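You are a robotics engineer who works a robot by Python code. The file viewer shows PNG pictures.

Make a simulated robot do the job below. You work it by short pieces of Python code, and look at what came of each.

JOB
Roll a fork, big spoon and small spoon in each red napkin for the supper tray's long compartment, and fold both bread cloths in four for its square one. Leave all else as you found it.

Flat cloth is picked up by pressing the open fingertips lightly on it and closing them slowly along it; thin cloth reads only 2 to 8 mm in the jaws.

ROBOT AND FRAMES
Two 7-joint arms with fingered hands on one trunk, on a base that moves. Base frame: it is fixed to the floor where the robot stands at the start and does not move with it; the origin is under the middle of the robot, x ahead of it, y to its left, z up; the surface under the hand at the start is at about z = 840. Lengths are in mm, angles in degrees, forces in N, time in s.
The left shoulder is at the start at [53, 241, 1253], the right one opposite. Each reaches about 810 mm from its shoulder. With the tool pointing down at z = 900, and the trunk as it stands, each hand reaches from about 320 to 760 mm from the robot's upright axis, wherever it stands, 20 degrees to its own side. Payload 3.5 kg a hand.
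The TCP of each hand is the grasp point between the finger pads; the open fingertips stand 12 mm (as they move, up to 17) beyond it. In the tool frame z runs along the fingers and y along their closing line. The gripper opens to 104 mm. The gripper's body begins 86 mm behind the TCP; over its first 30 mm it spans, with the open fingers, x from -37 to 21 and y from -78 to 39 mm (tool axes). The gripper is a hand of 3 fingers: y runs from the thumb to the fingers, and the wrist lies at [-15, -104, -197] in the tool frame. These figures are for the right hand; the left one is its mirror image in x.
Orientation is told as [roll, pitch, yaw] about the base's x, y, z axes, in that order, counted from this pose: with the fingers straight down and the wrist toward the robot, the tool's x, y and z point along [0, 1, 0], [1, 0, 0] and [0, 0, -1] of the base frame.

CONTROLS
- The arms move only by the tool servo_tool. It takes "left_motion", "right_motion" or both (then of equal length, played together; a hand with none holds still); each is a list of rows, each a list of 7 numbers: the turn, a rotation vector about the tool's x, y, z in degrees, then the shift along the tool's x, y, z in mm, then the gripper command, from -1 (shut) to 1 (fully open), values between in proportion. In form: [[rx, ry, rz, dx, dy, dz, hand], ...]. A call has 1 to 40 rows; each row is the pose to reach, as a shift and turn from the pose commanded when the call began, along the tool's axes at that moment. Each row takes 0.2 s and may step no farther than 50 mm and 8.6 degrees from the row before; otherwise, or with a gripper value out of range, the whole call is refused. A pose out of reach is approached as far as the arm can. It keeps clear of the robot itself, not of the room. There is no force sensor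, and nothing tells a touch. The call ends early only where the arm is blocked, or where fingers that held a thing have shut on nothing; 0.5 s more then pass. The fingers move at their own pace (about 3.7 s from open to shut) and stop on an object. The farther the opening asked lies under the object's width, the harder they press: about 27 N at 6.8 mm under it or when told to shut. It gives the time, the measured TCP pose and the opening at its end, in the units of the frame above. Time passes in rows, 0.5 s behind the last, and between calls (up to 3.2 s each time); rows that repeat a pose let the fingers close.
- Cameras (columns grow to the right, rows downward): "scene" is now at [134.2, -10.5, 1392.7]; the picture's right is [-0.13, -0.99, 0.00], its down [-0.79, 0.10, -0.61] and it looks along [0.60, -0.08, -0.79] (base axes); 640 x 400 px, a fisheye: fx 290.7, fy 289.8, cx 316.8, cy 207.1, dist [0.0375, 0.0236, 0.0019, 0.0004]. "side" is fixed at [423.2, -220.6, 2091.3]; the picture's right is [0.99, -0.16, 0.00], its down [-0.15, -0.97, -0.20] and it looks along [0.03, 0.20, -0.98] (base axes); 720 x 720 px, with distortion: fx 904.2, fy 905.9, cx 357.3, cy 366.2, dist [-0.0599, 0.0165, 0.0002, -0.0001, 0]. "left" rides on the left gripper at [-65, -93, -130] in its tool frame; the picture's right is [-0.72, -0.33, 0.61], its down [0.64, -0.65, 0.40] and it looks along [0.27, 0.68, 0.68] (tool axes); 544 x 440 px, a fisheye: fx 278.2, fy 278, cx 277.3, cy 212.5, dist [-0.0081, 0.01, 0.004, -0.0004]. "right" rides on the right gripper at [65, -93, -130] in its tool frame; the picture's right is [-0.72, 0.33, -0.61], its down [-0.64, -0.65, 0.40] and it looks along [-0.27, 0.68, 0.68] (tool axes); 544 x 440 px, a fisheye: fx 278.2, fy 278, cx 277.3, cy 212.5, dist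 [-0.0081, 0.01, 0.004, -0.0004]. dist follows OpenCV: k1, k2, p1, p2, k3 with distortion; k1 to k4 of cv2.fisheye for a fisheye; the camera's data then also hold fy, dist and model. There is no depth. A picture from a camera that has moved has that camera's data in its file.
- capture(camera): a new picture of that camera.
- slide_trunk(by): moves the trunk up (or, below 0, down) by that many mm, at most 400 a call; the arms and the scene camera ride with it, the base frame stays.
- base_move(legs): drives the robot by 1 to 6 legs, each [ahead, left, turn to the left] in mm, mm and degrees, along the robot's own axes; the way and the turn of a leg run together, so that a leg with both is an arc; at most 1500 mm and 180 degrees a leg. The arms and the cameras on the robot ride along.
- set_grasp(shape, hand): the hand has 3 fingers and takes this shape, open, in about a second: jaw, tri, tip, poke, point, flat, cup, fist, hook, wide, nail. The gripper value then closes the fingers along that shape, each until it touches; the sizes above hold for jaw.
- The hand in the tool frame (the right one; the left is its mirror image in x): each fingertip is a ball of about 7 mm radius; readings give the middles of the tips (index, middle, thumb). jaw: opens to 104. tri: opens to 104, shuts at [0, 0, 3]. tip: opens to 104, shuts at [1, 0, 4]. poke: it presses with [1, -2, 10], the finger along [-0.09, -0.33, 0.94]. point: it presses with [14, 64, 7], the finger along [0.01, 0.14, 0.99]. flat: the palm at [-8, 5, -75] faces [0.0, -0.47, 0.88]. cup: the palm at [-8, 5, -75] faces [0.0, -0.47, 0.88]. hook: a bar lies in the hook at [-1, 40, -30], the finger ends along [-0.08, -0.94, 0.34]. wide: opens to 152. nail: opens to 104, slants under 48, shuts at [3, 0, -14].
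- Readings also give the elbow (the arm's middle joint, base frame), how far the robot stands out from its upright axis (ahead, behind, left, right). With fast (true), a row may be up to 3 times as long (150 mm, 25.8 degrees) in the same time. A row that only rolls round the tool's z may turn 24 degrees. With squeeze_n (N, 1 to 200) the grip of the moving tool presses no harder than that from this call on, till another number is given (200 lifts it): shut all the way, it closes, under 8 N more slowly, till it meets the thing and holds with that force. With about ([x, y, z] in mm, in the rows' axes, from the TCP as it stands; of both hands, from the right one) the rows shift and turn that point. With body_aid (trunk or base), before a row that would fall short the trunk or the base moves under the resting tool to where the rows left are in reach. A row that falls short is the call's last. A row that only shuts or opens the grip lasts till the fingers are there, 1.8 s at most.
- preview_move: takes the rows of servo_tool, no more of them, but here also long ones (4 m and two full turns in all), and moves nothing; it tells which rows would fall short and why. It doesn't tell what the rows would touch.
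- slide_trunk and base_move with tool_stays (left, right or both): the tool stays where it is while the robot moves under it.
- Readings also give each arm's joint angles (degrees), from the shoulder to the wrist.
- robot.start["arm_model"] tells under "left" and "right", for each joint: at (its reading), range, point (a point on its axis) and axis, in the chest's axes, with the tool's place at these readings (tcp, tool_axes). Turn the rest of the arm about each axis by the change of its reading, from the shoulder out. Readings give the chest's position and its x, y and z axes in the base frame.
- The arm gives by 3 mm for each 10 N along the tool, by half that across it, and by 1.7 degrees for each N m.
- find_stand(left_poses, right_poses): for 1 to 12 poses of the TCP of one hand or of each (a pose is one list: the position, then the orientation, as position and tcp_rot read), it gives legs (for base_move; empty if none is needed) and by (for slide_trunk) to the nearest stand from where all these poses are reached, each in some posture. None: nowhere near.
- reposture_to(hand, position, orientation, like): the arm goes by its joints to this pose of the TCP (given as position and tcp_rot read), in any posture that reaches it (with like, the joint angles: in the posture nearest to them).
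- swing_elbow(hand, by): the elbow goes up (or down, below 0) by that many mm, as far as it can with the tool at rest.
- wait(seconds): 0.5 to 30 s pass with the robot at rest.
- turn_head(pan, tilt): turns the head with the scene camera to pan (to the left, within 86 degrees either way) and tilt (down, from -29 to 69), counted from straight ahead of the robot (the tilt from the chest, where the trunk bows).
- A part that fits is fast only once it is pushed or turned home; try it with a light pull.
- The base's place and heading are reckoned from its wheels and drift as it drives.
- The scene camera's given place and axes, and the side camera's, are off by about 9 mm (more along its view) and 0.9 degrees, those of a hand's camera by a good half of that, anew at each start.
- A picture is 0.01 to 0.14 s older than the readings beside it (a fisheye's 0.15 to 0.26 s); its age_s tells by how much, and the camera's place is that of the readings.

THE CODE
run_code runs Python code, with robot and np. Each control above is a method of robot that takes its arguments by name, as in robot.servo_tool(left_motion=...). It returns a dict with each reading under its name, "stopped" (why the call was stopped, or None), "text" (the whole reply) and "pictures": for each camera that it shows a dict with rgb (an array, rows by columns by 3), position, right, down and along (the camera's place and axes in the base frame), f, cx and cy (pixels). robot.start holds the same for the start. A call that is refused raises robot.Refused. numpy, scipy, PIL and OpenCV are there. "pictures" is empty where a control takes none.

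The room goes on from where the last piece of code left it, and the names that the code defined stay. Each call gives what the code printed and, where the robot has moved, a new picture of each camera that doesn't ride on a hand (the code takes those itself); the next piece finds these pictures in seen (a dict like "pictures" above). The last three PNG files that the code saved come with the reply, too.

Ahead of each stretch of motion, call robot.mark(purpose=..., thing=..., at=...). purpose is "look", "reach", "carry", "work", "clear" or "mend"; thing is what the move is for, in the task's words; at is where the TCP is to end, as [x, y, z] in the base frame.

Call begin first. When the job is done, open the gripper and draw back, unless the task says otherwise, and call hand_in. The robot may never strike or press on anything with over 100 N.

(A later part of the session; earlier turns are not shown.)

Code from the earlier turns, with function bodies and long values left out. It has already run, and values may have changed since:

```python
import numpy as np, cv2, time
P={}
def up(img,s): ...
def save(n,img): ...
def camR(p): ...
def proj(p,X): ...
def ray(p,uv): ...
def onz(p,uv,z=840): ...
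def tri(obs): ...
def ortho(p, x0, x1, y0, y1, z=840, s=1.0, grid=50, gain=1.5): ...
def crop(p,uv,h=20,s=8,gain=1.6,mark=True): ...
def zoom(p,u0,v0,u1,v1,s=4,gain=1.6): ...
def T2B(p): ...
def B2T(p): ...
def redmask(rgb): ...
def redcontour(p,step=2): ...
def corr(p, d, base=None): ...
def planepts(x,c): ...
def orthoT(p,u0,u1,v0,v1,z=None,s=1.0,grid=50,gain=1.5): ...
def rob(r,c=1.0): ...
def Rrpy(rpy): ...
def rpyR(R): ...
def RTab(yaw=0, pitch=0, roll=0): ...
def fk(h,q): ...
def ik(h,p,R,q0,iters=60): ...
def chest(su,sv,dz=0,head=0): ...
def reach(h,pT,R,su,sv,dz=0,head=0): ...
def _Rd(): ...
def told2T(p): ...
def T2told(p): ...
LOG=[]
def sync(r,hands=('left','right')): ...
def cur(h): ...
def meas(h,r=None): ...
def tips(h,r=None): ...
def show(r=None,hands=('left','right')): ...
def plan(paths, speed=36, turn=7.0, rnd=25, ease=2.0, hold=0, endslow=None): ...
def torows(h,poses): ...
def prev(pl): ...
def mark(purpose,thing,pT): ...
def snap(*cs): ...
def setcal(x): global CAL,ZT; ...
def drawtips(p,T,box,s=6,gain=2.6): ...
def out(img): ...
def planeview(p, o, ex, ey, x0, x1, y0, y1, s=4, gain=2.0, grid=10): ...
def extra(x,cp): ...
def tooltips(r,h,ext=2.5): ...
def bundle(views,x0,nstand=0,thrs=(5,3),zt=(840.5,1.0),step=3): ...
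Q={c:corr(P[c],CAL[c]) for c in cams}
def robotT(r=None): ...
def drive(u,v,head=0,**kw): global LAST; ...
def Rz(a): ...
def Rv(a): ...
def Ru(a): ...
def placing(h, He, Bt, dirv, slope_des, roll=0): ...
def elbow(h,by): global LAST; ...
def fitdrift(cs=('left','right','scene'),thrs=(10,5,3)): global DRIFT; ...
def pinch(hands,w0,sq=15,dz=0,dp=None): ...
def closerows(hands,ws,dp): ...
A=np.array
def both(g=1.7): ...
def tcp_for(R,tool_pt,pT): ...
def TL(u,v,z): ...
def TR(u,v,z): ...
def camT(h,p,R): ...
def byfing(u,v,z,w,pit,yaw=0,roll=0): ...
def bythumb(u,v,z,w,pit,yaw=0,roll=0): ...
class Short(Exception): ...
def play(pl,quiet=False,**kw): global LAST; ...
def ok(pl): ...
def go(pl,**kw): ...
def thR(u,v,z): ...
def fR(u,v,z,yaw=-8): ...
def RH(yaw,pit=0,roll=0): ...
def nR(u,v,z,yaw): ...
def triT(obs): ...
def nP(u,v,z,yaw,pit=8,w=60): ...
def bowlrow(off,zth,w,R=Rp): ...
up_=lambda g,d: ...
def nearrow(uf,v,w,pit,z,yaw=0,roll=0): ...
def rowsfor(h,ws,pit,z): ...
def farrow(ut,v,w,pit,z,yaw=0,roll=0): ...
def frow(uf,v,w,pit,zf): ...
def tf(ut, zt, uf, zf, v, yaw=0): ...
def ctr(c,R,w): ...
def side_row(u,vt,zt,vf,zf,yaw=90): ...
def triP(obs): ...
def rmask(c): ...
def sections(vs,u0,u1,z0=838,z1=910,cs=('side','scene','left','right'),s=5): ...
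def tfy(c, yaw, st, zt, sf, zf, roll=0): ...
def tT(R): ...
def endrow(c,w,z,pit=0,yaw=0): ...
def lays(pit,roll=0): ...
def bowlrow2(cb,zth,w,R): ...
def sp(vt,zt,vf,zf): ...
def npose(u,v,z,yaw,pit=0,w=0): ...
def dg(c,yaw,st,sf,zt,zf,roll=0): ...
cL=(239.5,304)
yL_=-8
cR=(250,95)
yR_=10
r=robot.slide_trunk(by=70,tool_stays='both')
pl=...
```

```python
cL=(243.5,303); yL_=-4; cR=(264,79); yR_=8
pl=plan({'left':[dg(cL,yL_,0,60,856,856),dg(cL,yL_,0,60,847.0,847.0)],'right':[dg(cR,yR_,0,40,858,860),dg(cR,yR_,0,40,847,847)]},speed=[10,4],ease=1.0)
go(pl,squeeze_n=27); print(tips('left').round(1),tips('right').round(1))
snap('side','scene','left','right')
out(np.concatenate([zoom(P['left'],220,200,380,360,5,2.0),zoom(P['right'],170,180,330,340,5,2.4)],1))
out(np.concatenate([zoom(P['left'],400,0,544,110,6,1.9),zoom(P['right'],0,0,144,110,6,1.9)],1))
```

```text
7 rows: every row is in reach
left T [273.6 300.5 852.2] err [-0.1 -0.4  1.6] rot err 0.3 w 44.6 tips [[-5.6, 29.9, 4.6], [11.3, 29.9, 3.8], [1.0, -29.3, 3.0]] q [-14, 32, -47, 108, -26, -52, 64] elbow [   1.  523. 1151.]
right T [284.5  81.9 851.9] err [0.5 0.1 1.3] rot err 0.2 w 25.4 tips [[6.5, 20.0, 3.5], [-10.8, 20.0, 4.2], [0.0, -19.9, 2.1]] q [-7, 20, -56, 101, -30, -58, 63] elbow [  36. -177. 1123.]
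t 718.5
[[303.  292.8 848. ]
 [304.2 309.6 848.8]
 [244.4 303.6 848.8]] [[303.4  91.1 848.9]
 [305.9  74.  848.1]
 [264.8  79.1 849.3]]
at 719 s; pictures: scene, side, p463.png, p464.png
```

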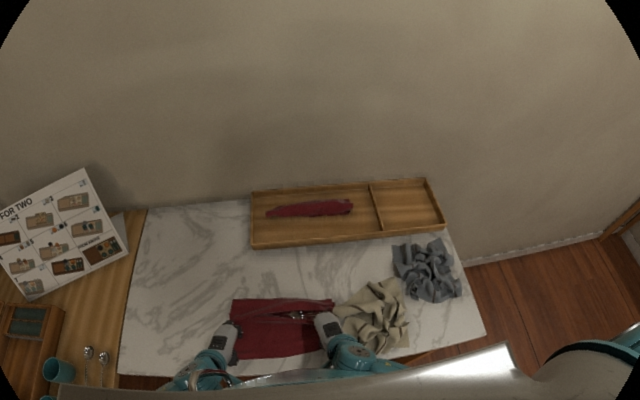

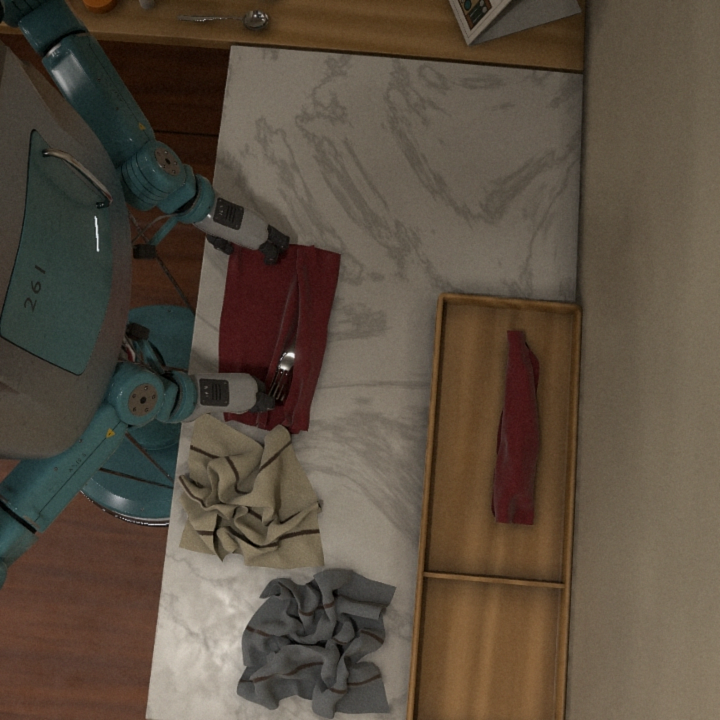

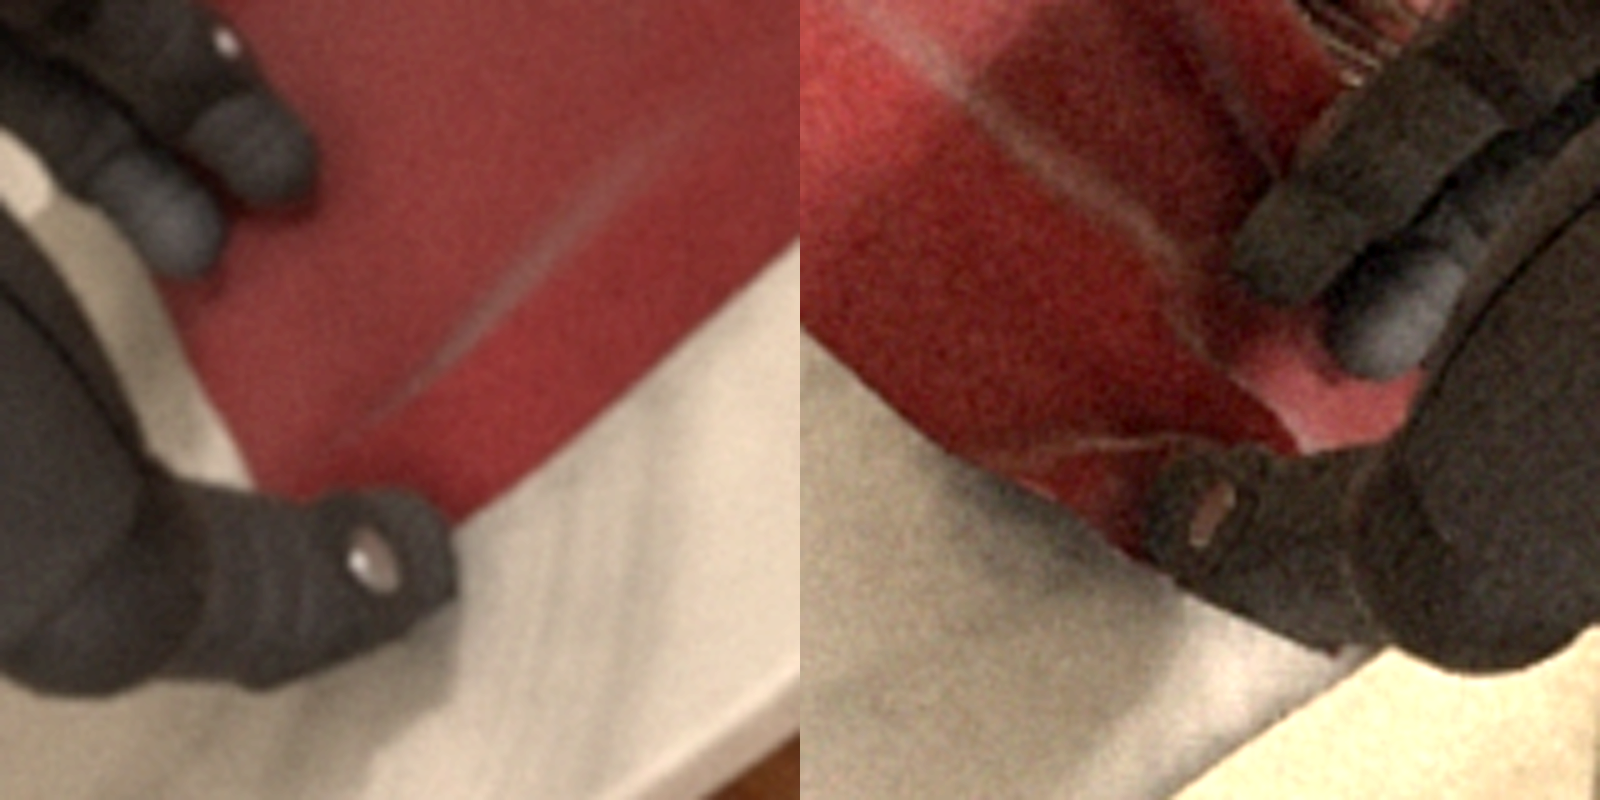

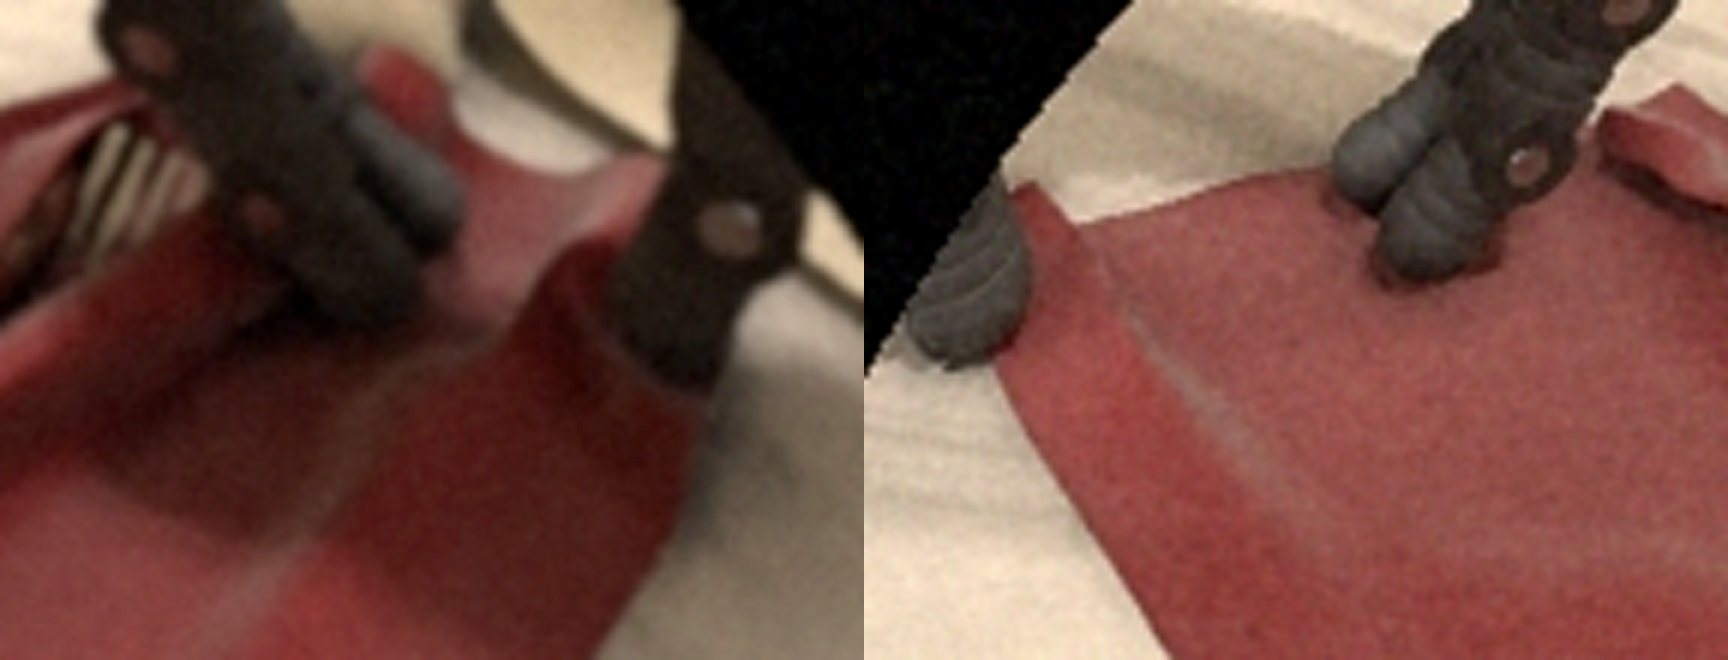

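```python
kl=(1,1,2,2,3,3,4,4,5,5,6,6,7,7); kr=(0,0,0,0,0,0,0,0,1,1,2,2,3,3)
pl={'left':[dg(cL,yL_,2.0*k,60-1.6*k,846.7,846.9) for k in kl],'right':[dg(cR,yR_,2.0*k,40-1.6*k,846.7,846.9) for k in kr]}
play(pl,squeeze_n=27); print(tips('left').round(1),tips('right').round(1))
snap('side','scene','left','right')
out(np.concatenate([zoom(P['left'],220,200,380,360,5,2.0),zoom(P['right'],170,180,330,340,5,2.4)],1))
out(np.concatenate([zoom(P['left'],400,0,544,110,6,1.9),zoom(P['right'],0,0,144,110,6,1.9)],1))
```

```text
left T [275.1 300.8 852.3] err [0.1 0.  1.9] rot err 0.4 w 19.8 tips [[-5.7, 16.7, 3.1], [10.6, 18.3, 4.4], [0.1, -16.1, 2.1]] q [-15, 32, -47, 108, -27, -51, 64] elbow [  -2.  524. 1151.]
right T [285.2  81.9 851.5] err [ 0.7 -0.   1.1] rot err 0.1 w 9.9 tips [[6.0, 8.7, 3.4], [-11.4, 11.4, 3.2], [0.1, -8.7, 2.0]] q [-8, 20, -56, 101, -32, -58, 64] elbow [  34. -176. 1123.]
t 721.8
[[291.5 293.9 849.8]
 [294.3 310.  848.4]
 [259.1 302.1 849.7]] [[293.1  89.  848.4]
 [298.2  72.2 848.7]
 [276.7  80.7 849.2]]
at 722 s; pictures: scene, side, p465.png, p466.png
```

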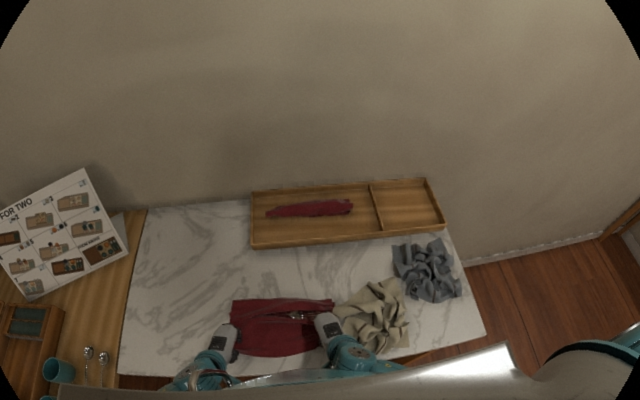

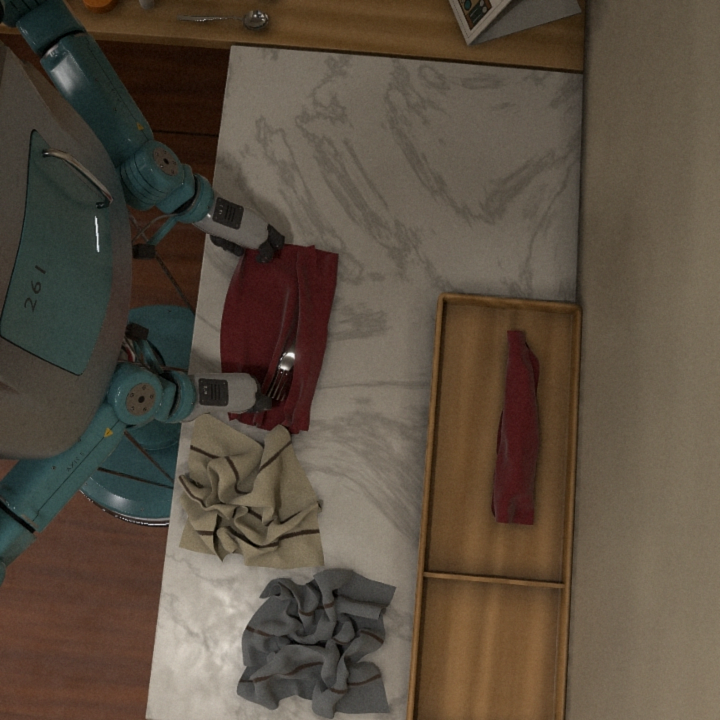

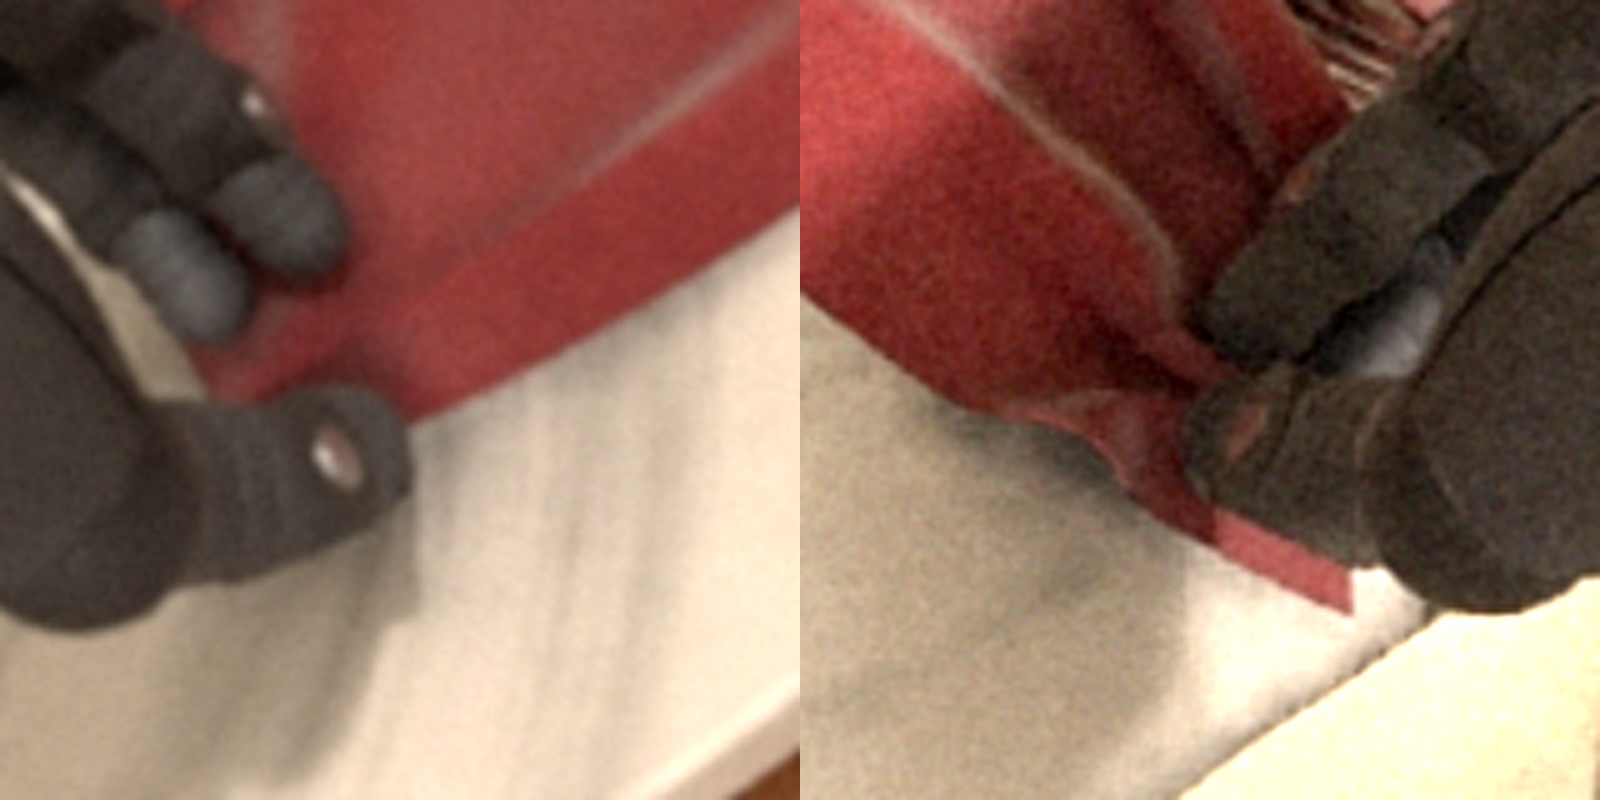

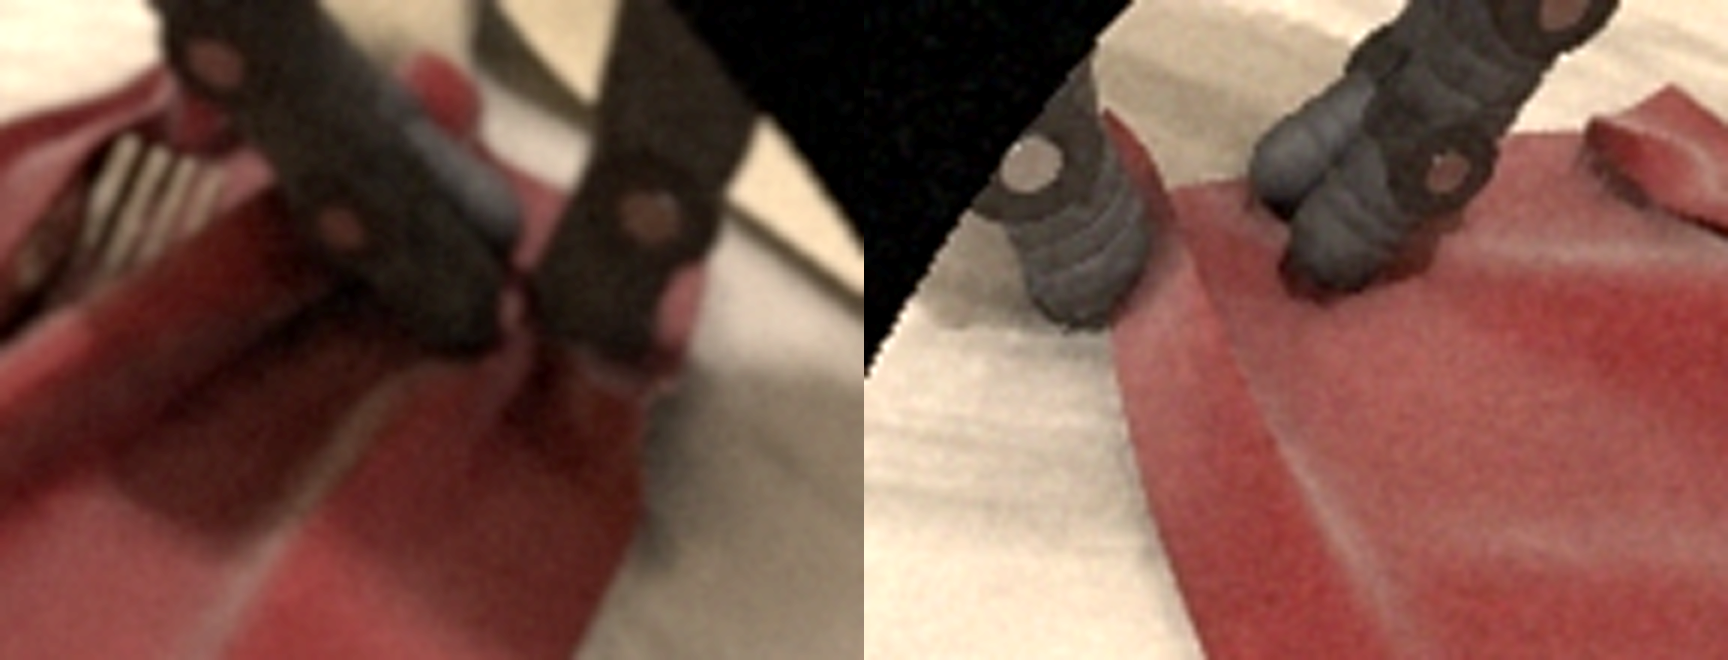

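```python
kl=(1,1,2,2,3,3)
pl={'left':[dg(cL,yL_,14+0.6*k,48.8-3.0*k,846.9,846.4) for k in kl]}
play(pl,squeeze_n=27); print(tips('left').round(1),tips('right').round(1))
snap('side','scene','left','right')
out(np.concatenate([zoom(P['left'],220,200,380,360,5,2.0),zoom(P['right'],0,0,100,100,8,1.9)],1))
```

```text
left T [270.8 300.9 851.6] err [-0.7 -0.1  1.4] rot err 0.3 w 7.8 tips [[-5.4, 8.4, 2.9], [10.1, 9.5, 1.8], [-1.2, -6.6, 1.8]] q [-15, 32, -47, 108, -26, -51, 64] elbow [  -2.  524. 1152.]
t 723.7
[[278.8 294.9 848.9]
 [281.  310.3 849.9]
 [264.1 300.2 849.7]] [[293.9  89.  848.6]
 [298.1  72.1 849.3]
 [274.3  80.1 849.2]]
at 724 s; pictures: scene, side, p467.png
```

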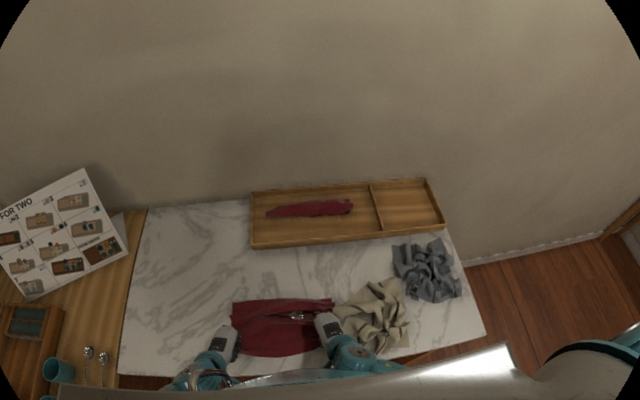

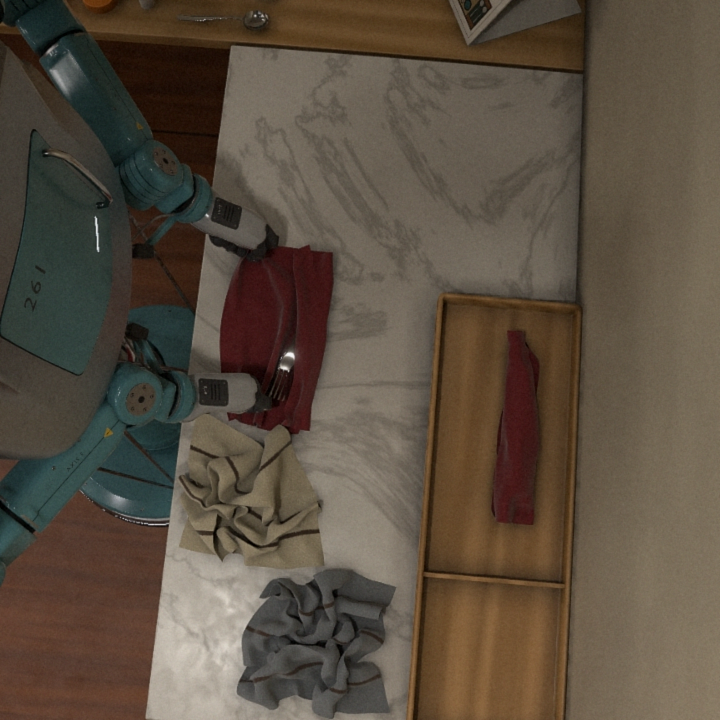

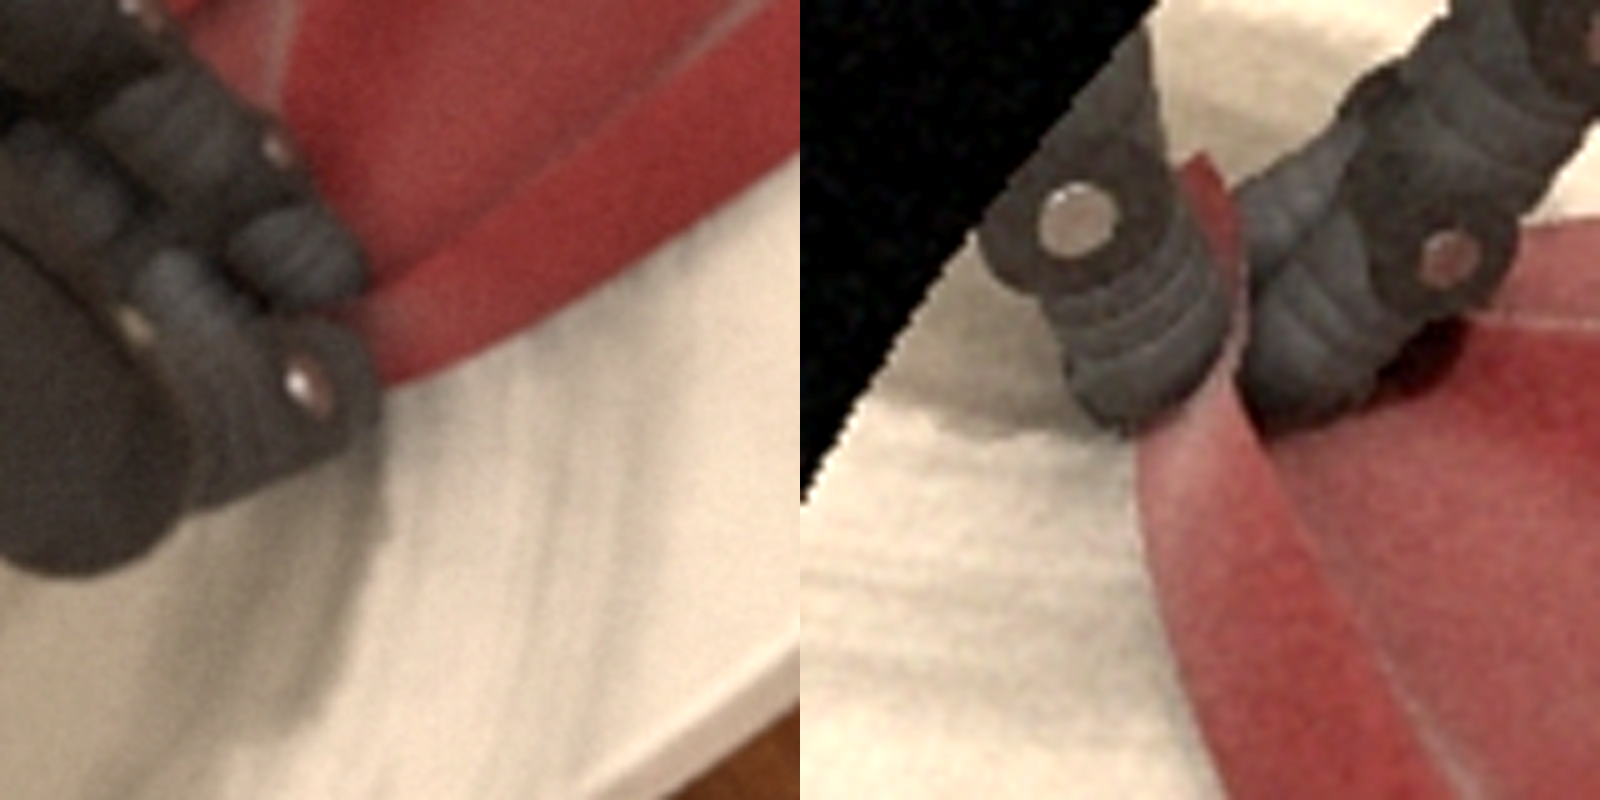

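```python
pL,RL,wL=cur('left'); pR,RR,wR=cur('right')
pl={'left':[(pL+[0,0,0.3],RL,0)]*3,'right':[(pR+[0,0,0.3],RR,0)]*3}
play(pl,squeeze_n=27); print(tips('left').round(1),tips('right').round(1))
pl=plan({'left':[(cur('left')[0]+[-1,0,22],RL,0)],'right':[(cur('right')[0]+[-3,0,22],RR,0)]},speed=5,ease=1.0); go(pl)
snap('side','scene','left','right'); both(2)
out(np.concatenate([zoom(P['left'],400,0,544,130,6,1.9),zoom(P['right'],0,0,144,130,6,1.9)],1))
```

```text
left T [270.8 300.7 851.9] err [-0.7 -0.3  1.4] rot err 0.3 w 1.9 tips [[-6.8, 4.9, 3.9], [10.6, 7.0, 3.5], [0.3, -2.6, 0.2]] q [-15, 32, -47, 108, -26, -51, 64] elbow [  -2.  524. 1152.]
right T [285.   81.7 851.3] err [ 0.4 -0.2  0.6] rot err 0.1 w 2.5 tips [[4.9, 5.4, 3.2], [-11.1, 4.7, 1.4], [-0.5, -3.8, 1.3]] q [-8, 20, -56, 101, -32, -58, 64] elbow [  34. -176. 1123.]
t 725.7
[[275.3 293.6 848.1]
 [278.6 310.8 848.5]
 [268.2 301.2 851.7]] [[289.7  87.3 848.3]
 [291.2  71.4 850.1]
 [281.3  80.7 849.9]]
6 rows: every row is in reach
left T [270.1 301.3 873.3] err [-0.3  0.2  0.8] rot err 0.3 w 0.6 tips [[-6.8, 4.9, 3.9], [10.6, 7.0, 3.5], [0.3, -2.6, 0.2]] q [-15, 34, -48, 113, -24, -55, 63] elbow [  -0.  533. 1157.]
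right T [282.1  81.6 873.6] err [ 0.5 -0.2  0.9] rot err 0.1 w 1.2 tips [[3.6, 6.4, 3.5], [-11.4, 4.4, 1.8], [-0.5, -3.8, 1.3]] q [-9, 20, -56, 106, -31, -61, 61] elbow [  30. -182. 1125.]
t 727.5
at 727 s; pictures: scene, side, p468.png, p469.png
```

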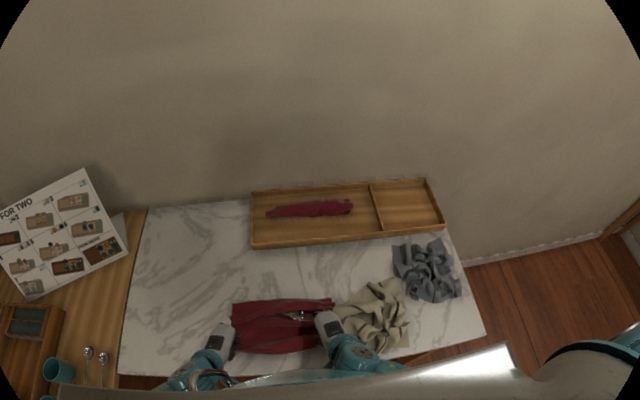

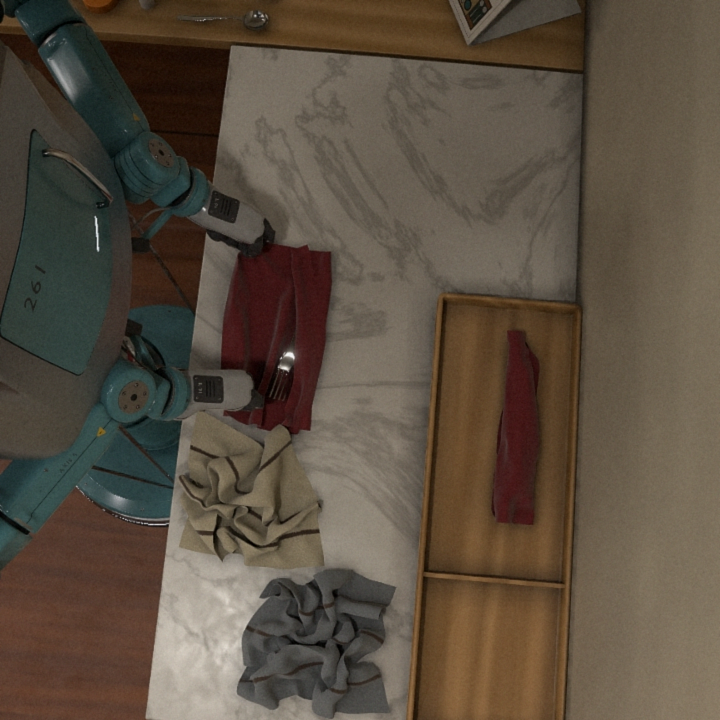

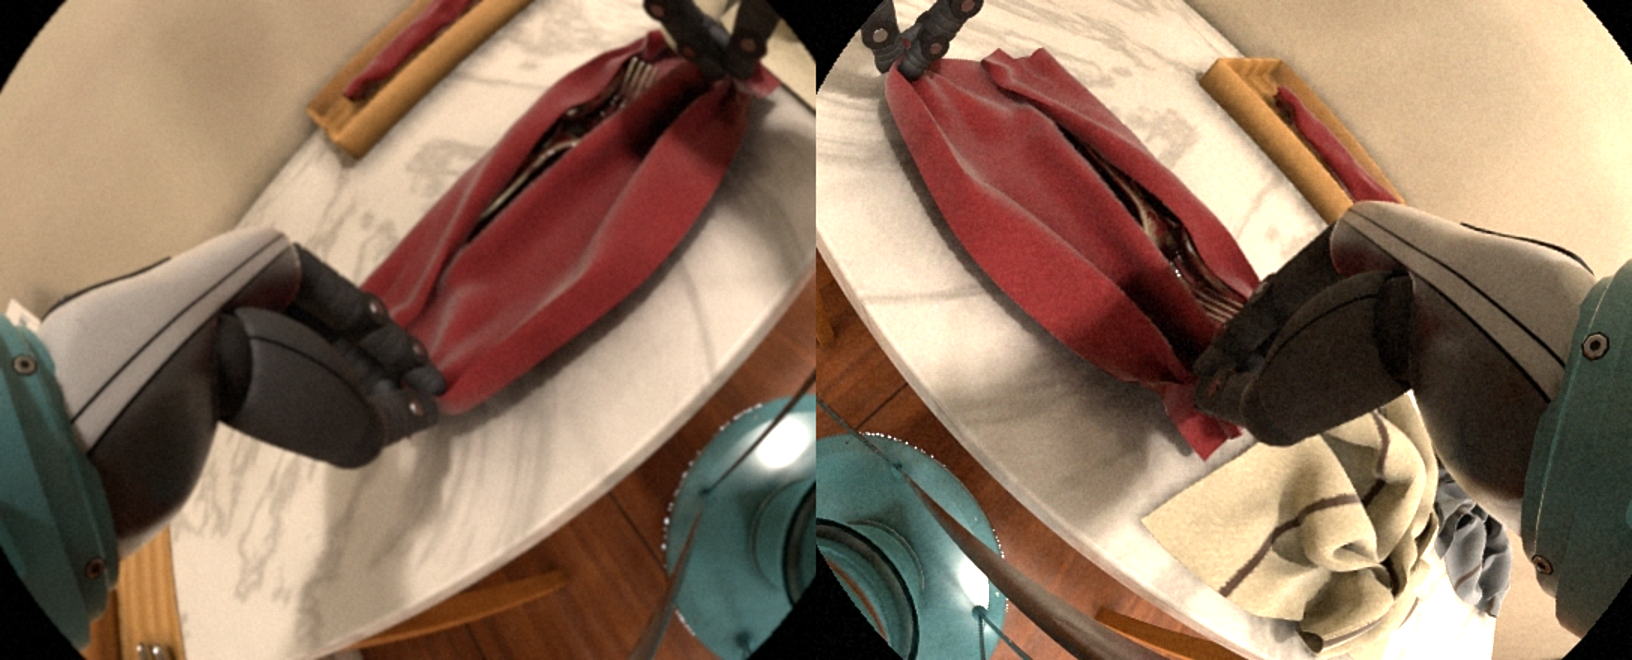

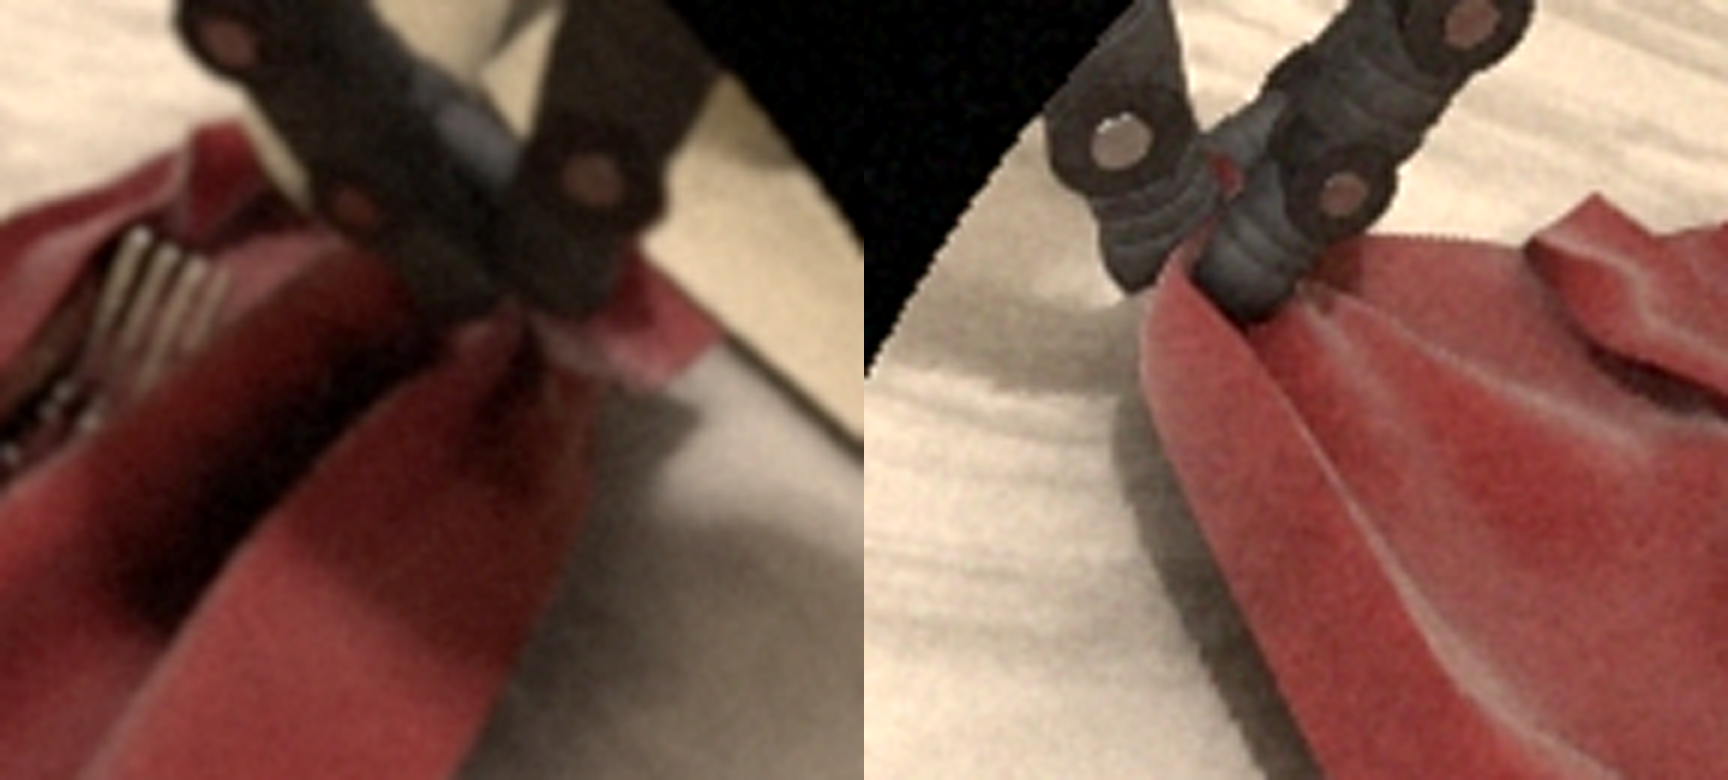

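```python
mark('work','second red napkin, near flap over the cutlery',(400,76,860))
pl=plan({'left':[(A([292,306,908.]),RTab(-3,3,0),0),(A([342,307,925.]),RTab(0,8,0),0),(A([385,307,914.]),RTab(0,14,0),0)],
         'right':[(A([296,77,902.]),RTab(5,3,0),0),(A([330,76,914.]),RTab(2,8,0),0),(A([362,76,906.]),RTab(0,14,0),0)]},speed=9,ease=1.5); go(pl)
snap('side','scene','left','right'); both(2)
out(orthoT(Q['side'],220,480,0,360,s=3.2,gain=2))
```

```text
17 rows: every row is in reach
left T [384.8 306.9 914.6] err [-0.2 -0.1  0.6] rot err 0.3 w 0.3 tips [[-6.8, 4.9, 3.9], [10.5, 7.0, 2.7], [0.3, -2.6, 0.2]] q [11, 27, -42, 105, 11, -76, 45] elbow [ 120.  505. 1144.]
right T [362.8  76.5 906.5] err [0.8 0.5 0.5] rot err 0.2 w 0.9 tips [[5.5, 5.7, 2.7], [-11.4, 4.4, 1.8], [-0.5, -3.8, 1.3]] q [8, 12, -45, 101, -4, -81, 48] elbow [ 116. -141. 1119.]
t 731.1
at 731 s; pictures: scene, side, p470.png, p471.png
```

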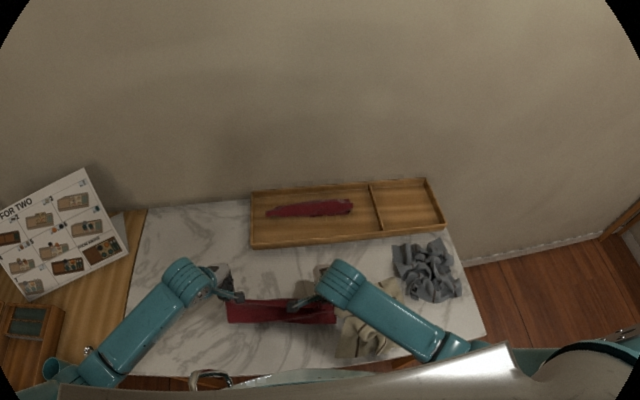

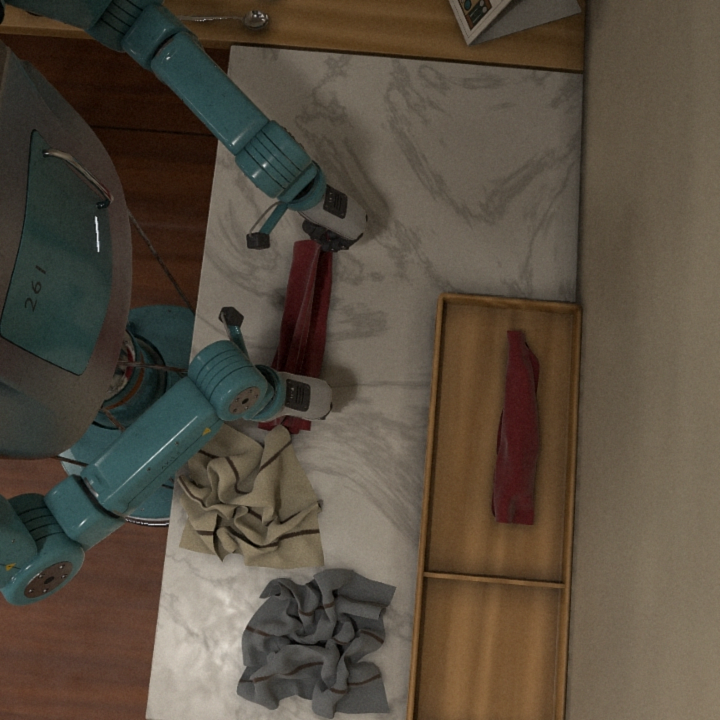

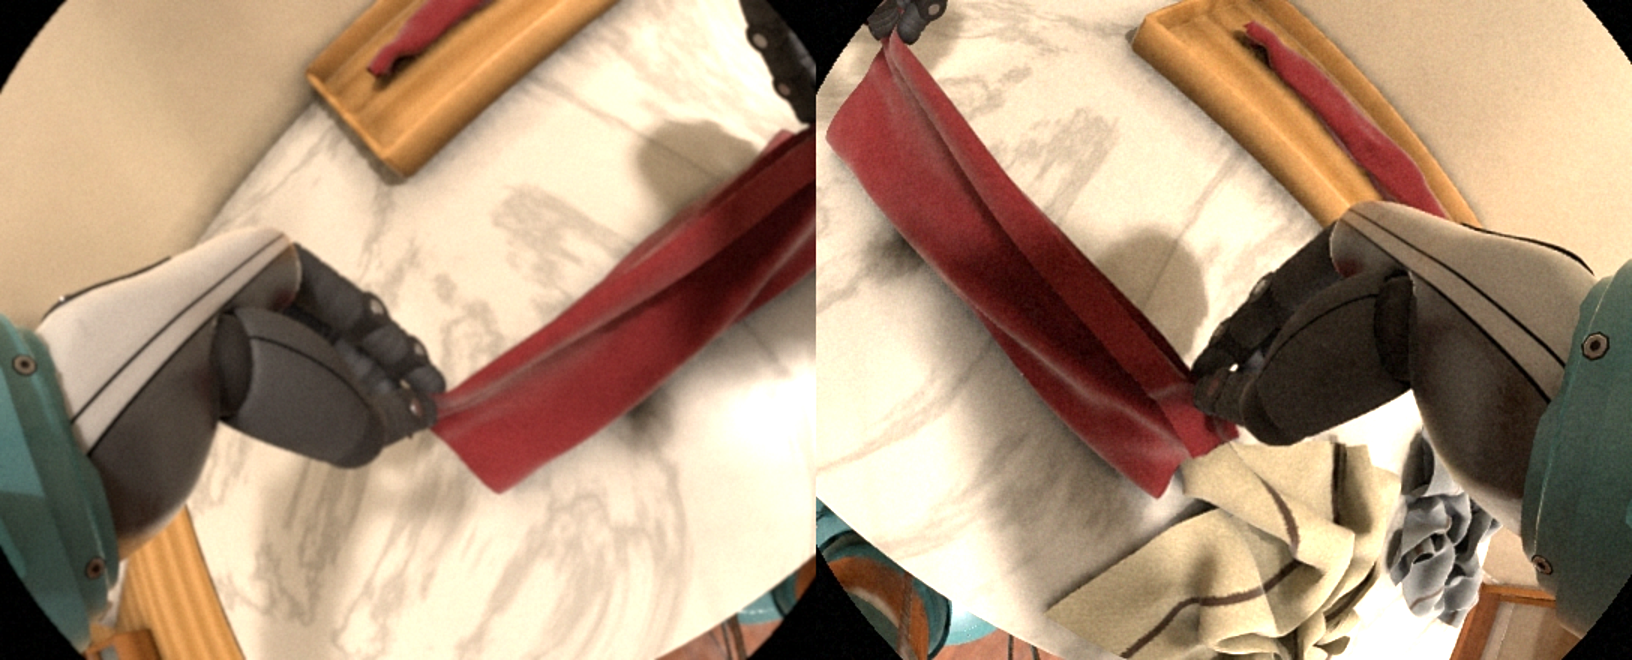

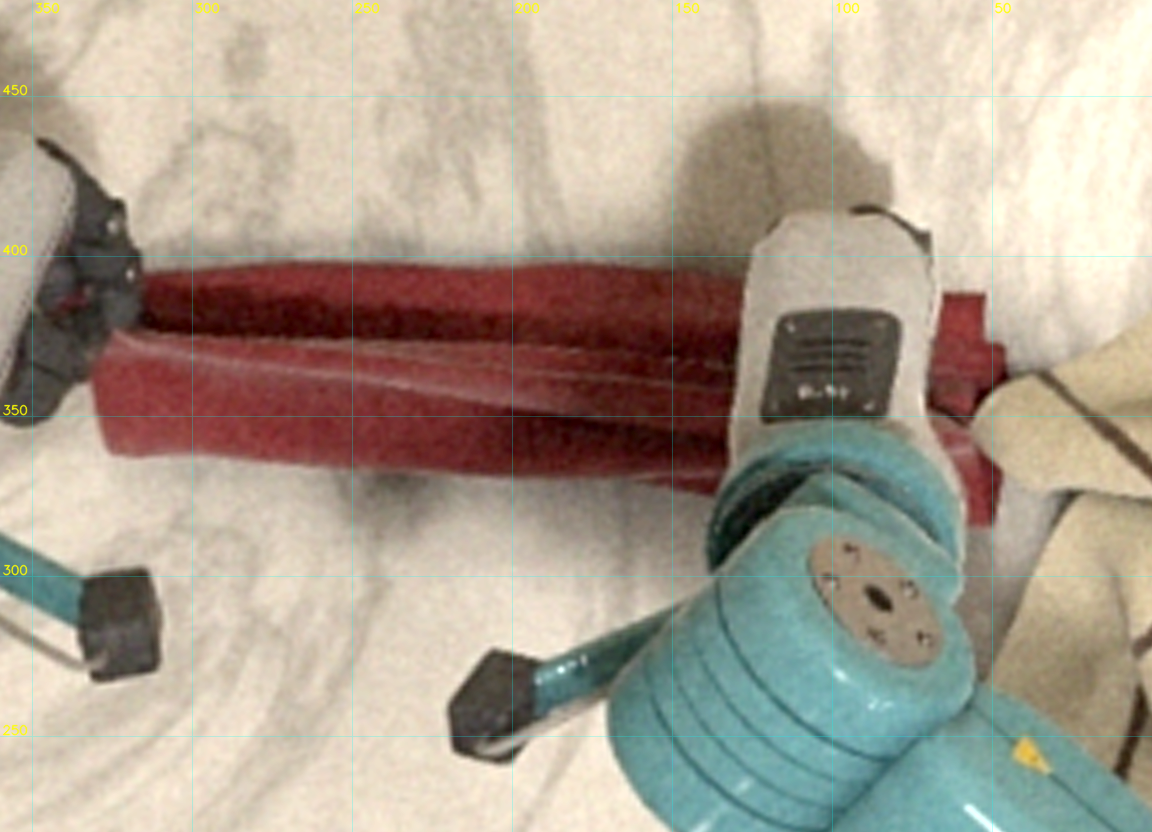

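```python
pl=plan({'left':[(A([412,308,893.]),RTab(0,18,0),0),(A([428,309,872.]),RTab(0,20,0),0),(A([434,309,860.]),RTab(0,22,0),0)],
         'right':[(A([392,77,892.]),RTab(0,18,0),0),(A([410,78,874.]),RTab(0,20,0),0),(A([420,78,861.]),RTab(0,22,0),0)]},speed=8,ease=1.5); go(pl)
snap('side','scene','left','right'); both(2)
out(orthoT(Q['side'],260,480,0,360,s=3.2,gain=2))
```

```text
12 rows: every row is in reach
left T [433.6 308.8 860.5] err [-0.4 -0.2  0.5] rot err 0.1 w 0.3 tips [[-6.8, 4.9, 3.9], [10.1, 7.0, 4.2], [0.3, -2.6, 0.2]] q [22, 18, -43, 77, 19, -69, 36] elbow [ 176.  462. 1147.]
right T [420.6  78.4 861.5] err [0.6 0.4 0.5] rot err 0.4 w 0.6 tips [[5.5, 5.7, 2.7], [-11.4, 4.4, 1.8], [-1.2, -3.2, 0.7]] q [20, 5, -42, 74, 6, -74, 41] elbow [ 178. -103. 1134.]
t 734.1
at 734 s; pictures: scene, side, p472.png, p473.png
```

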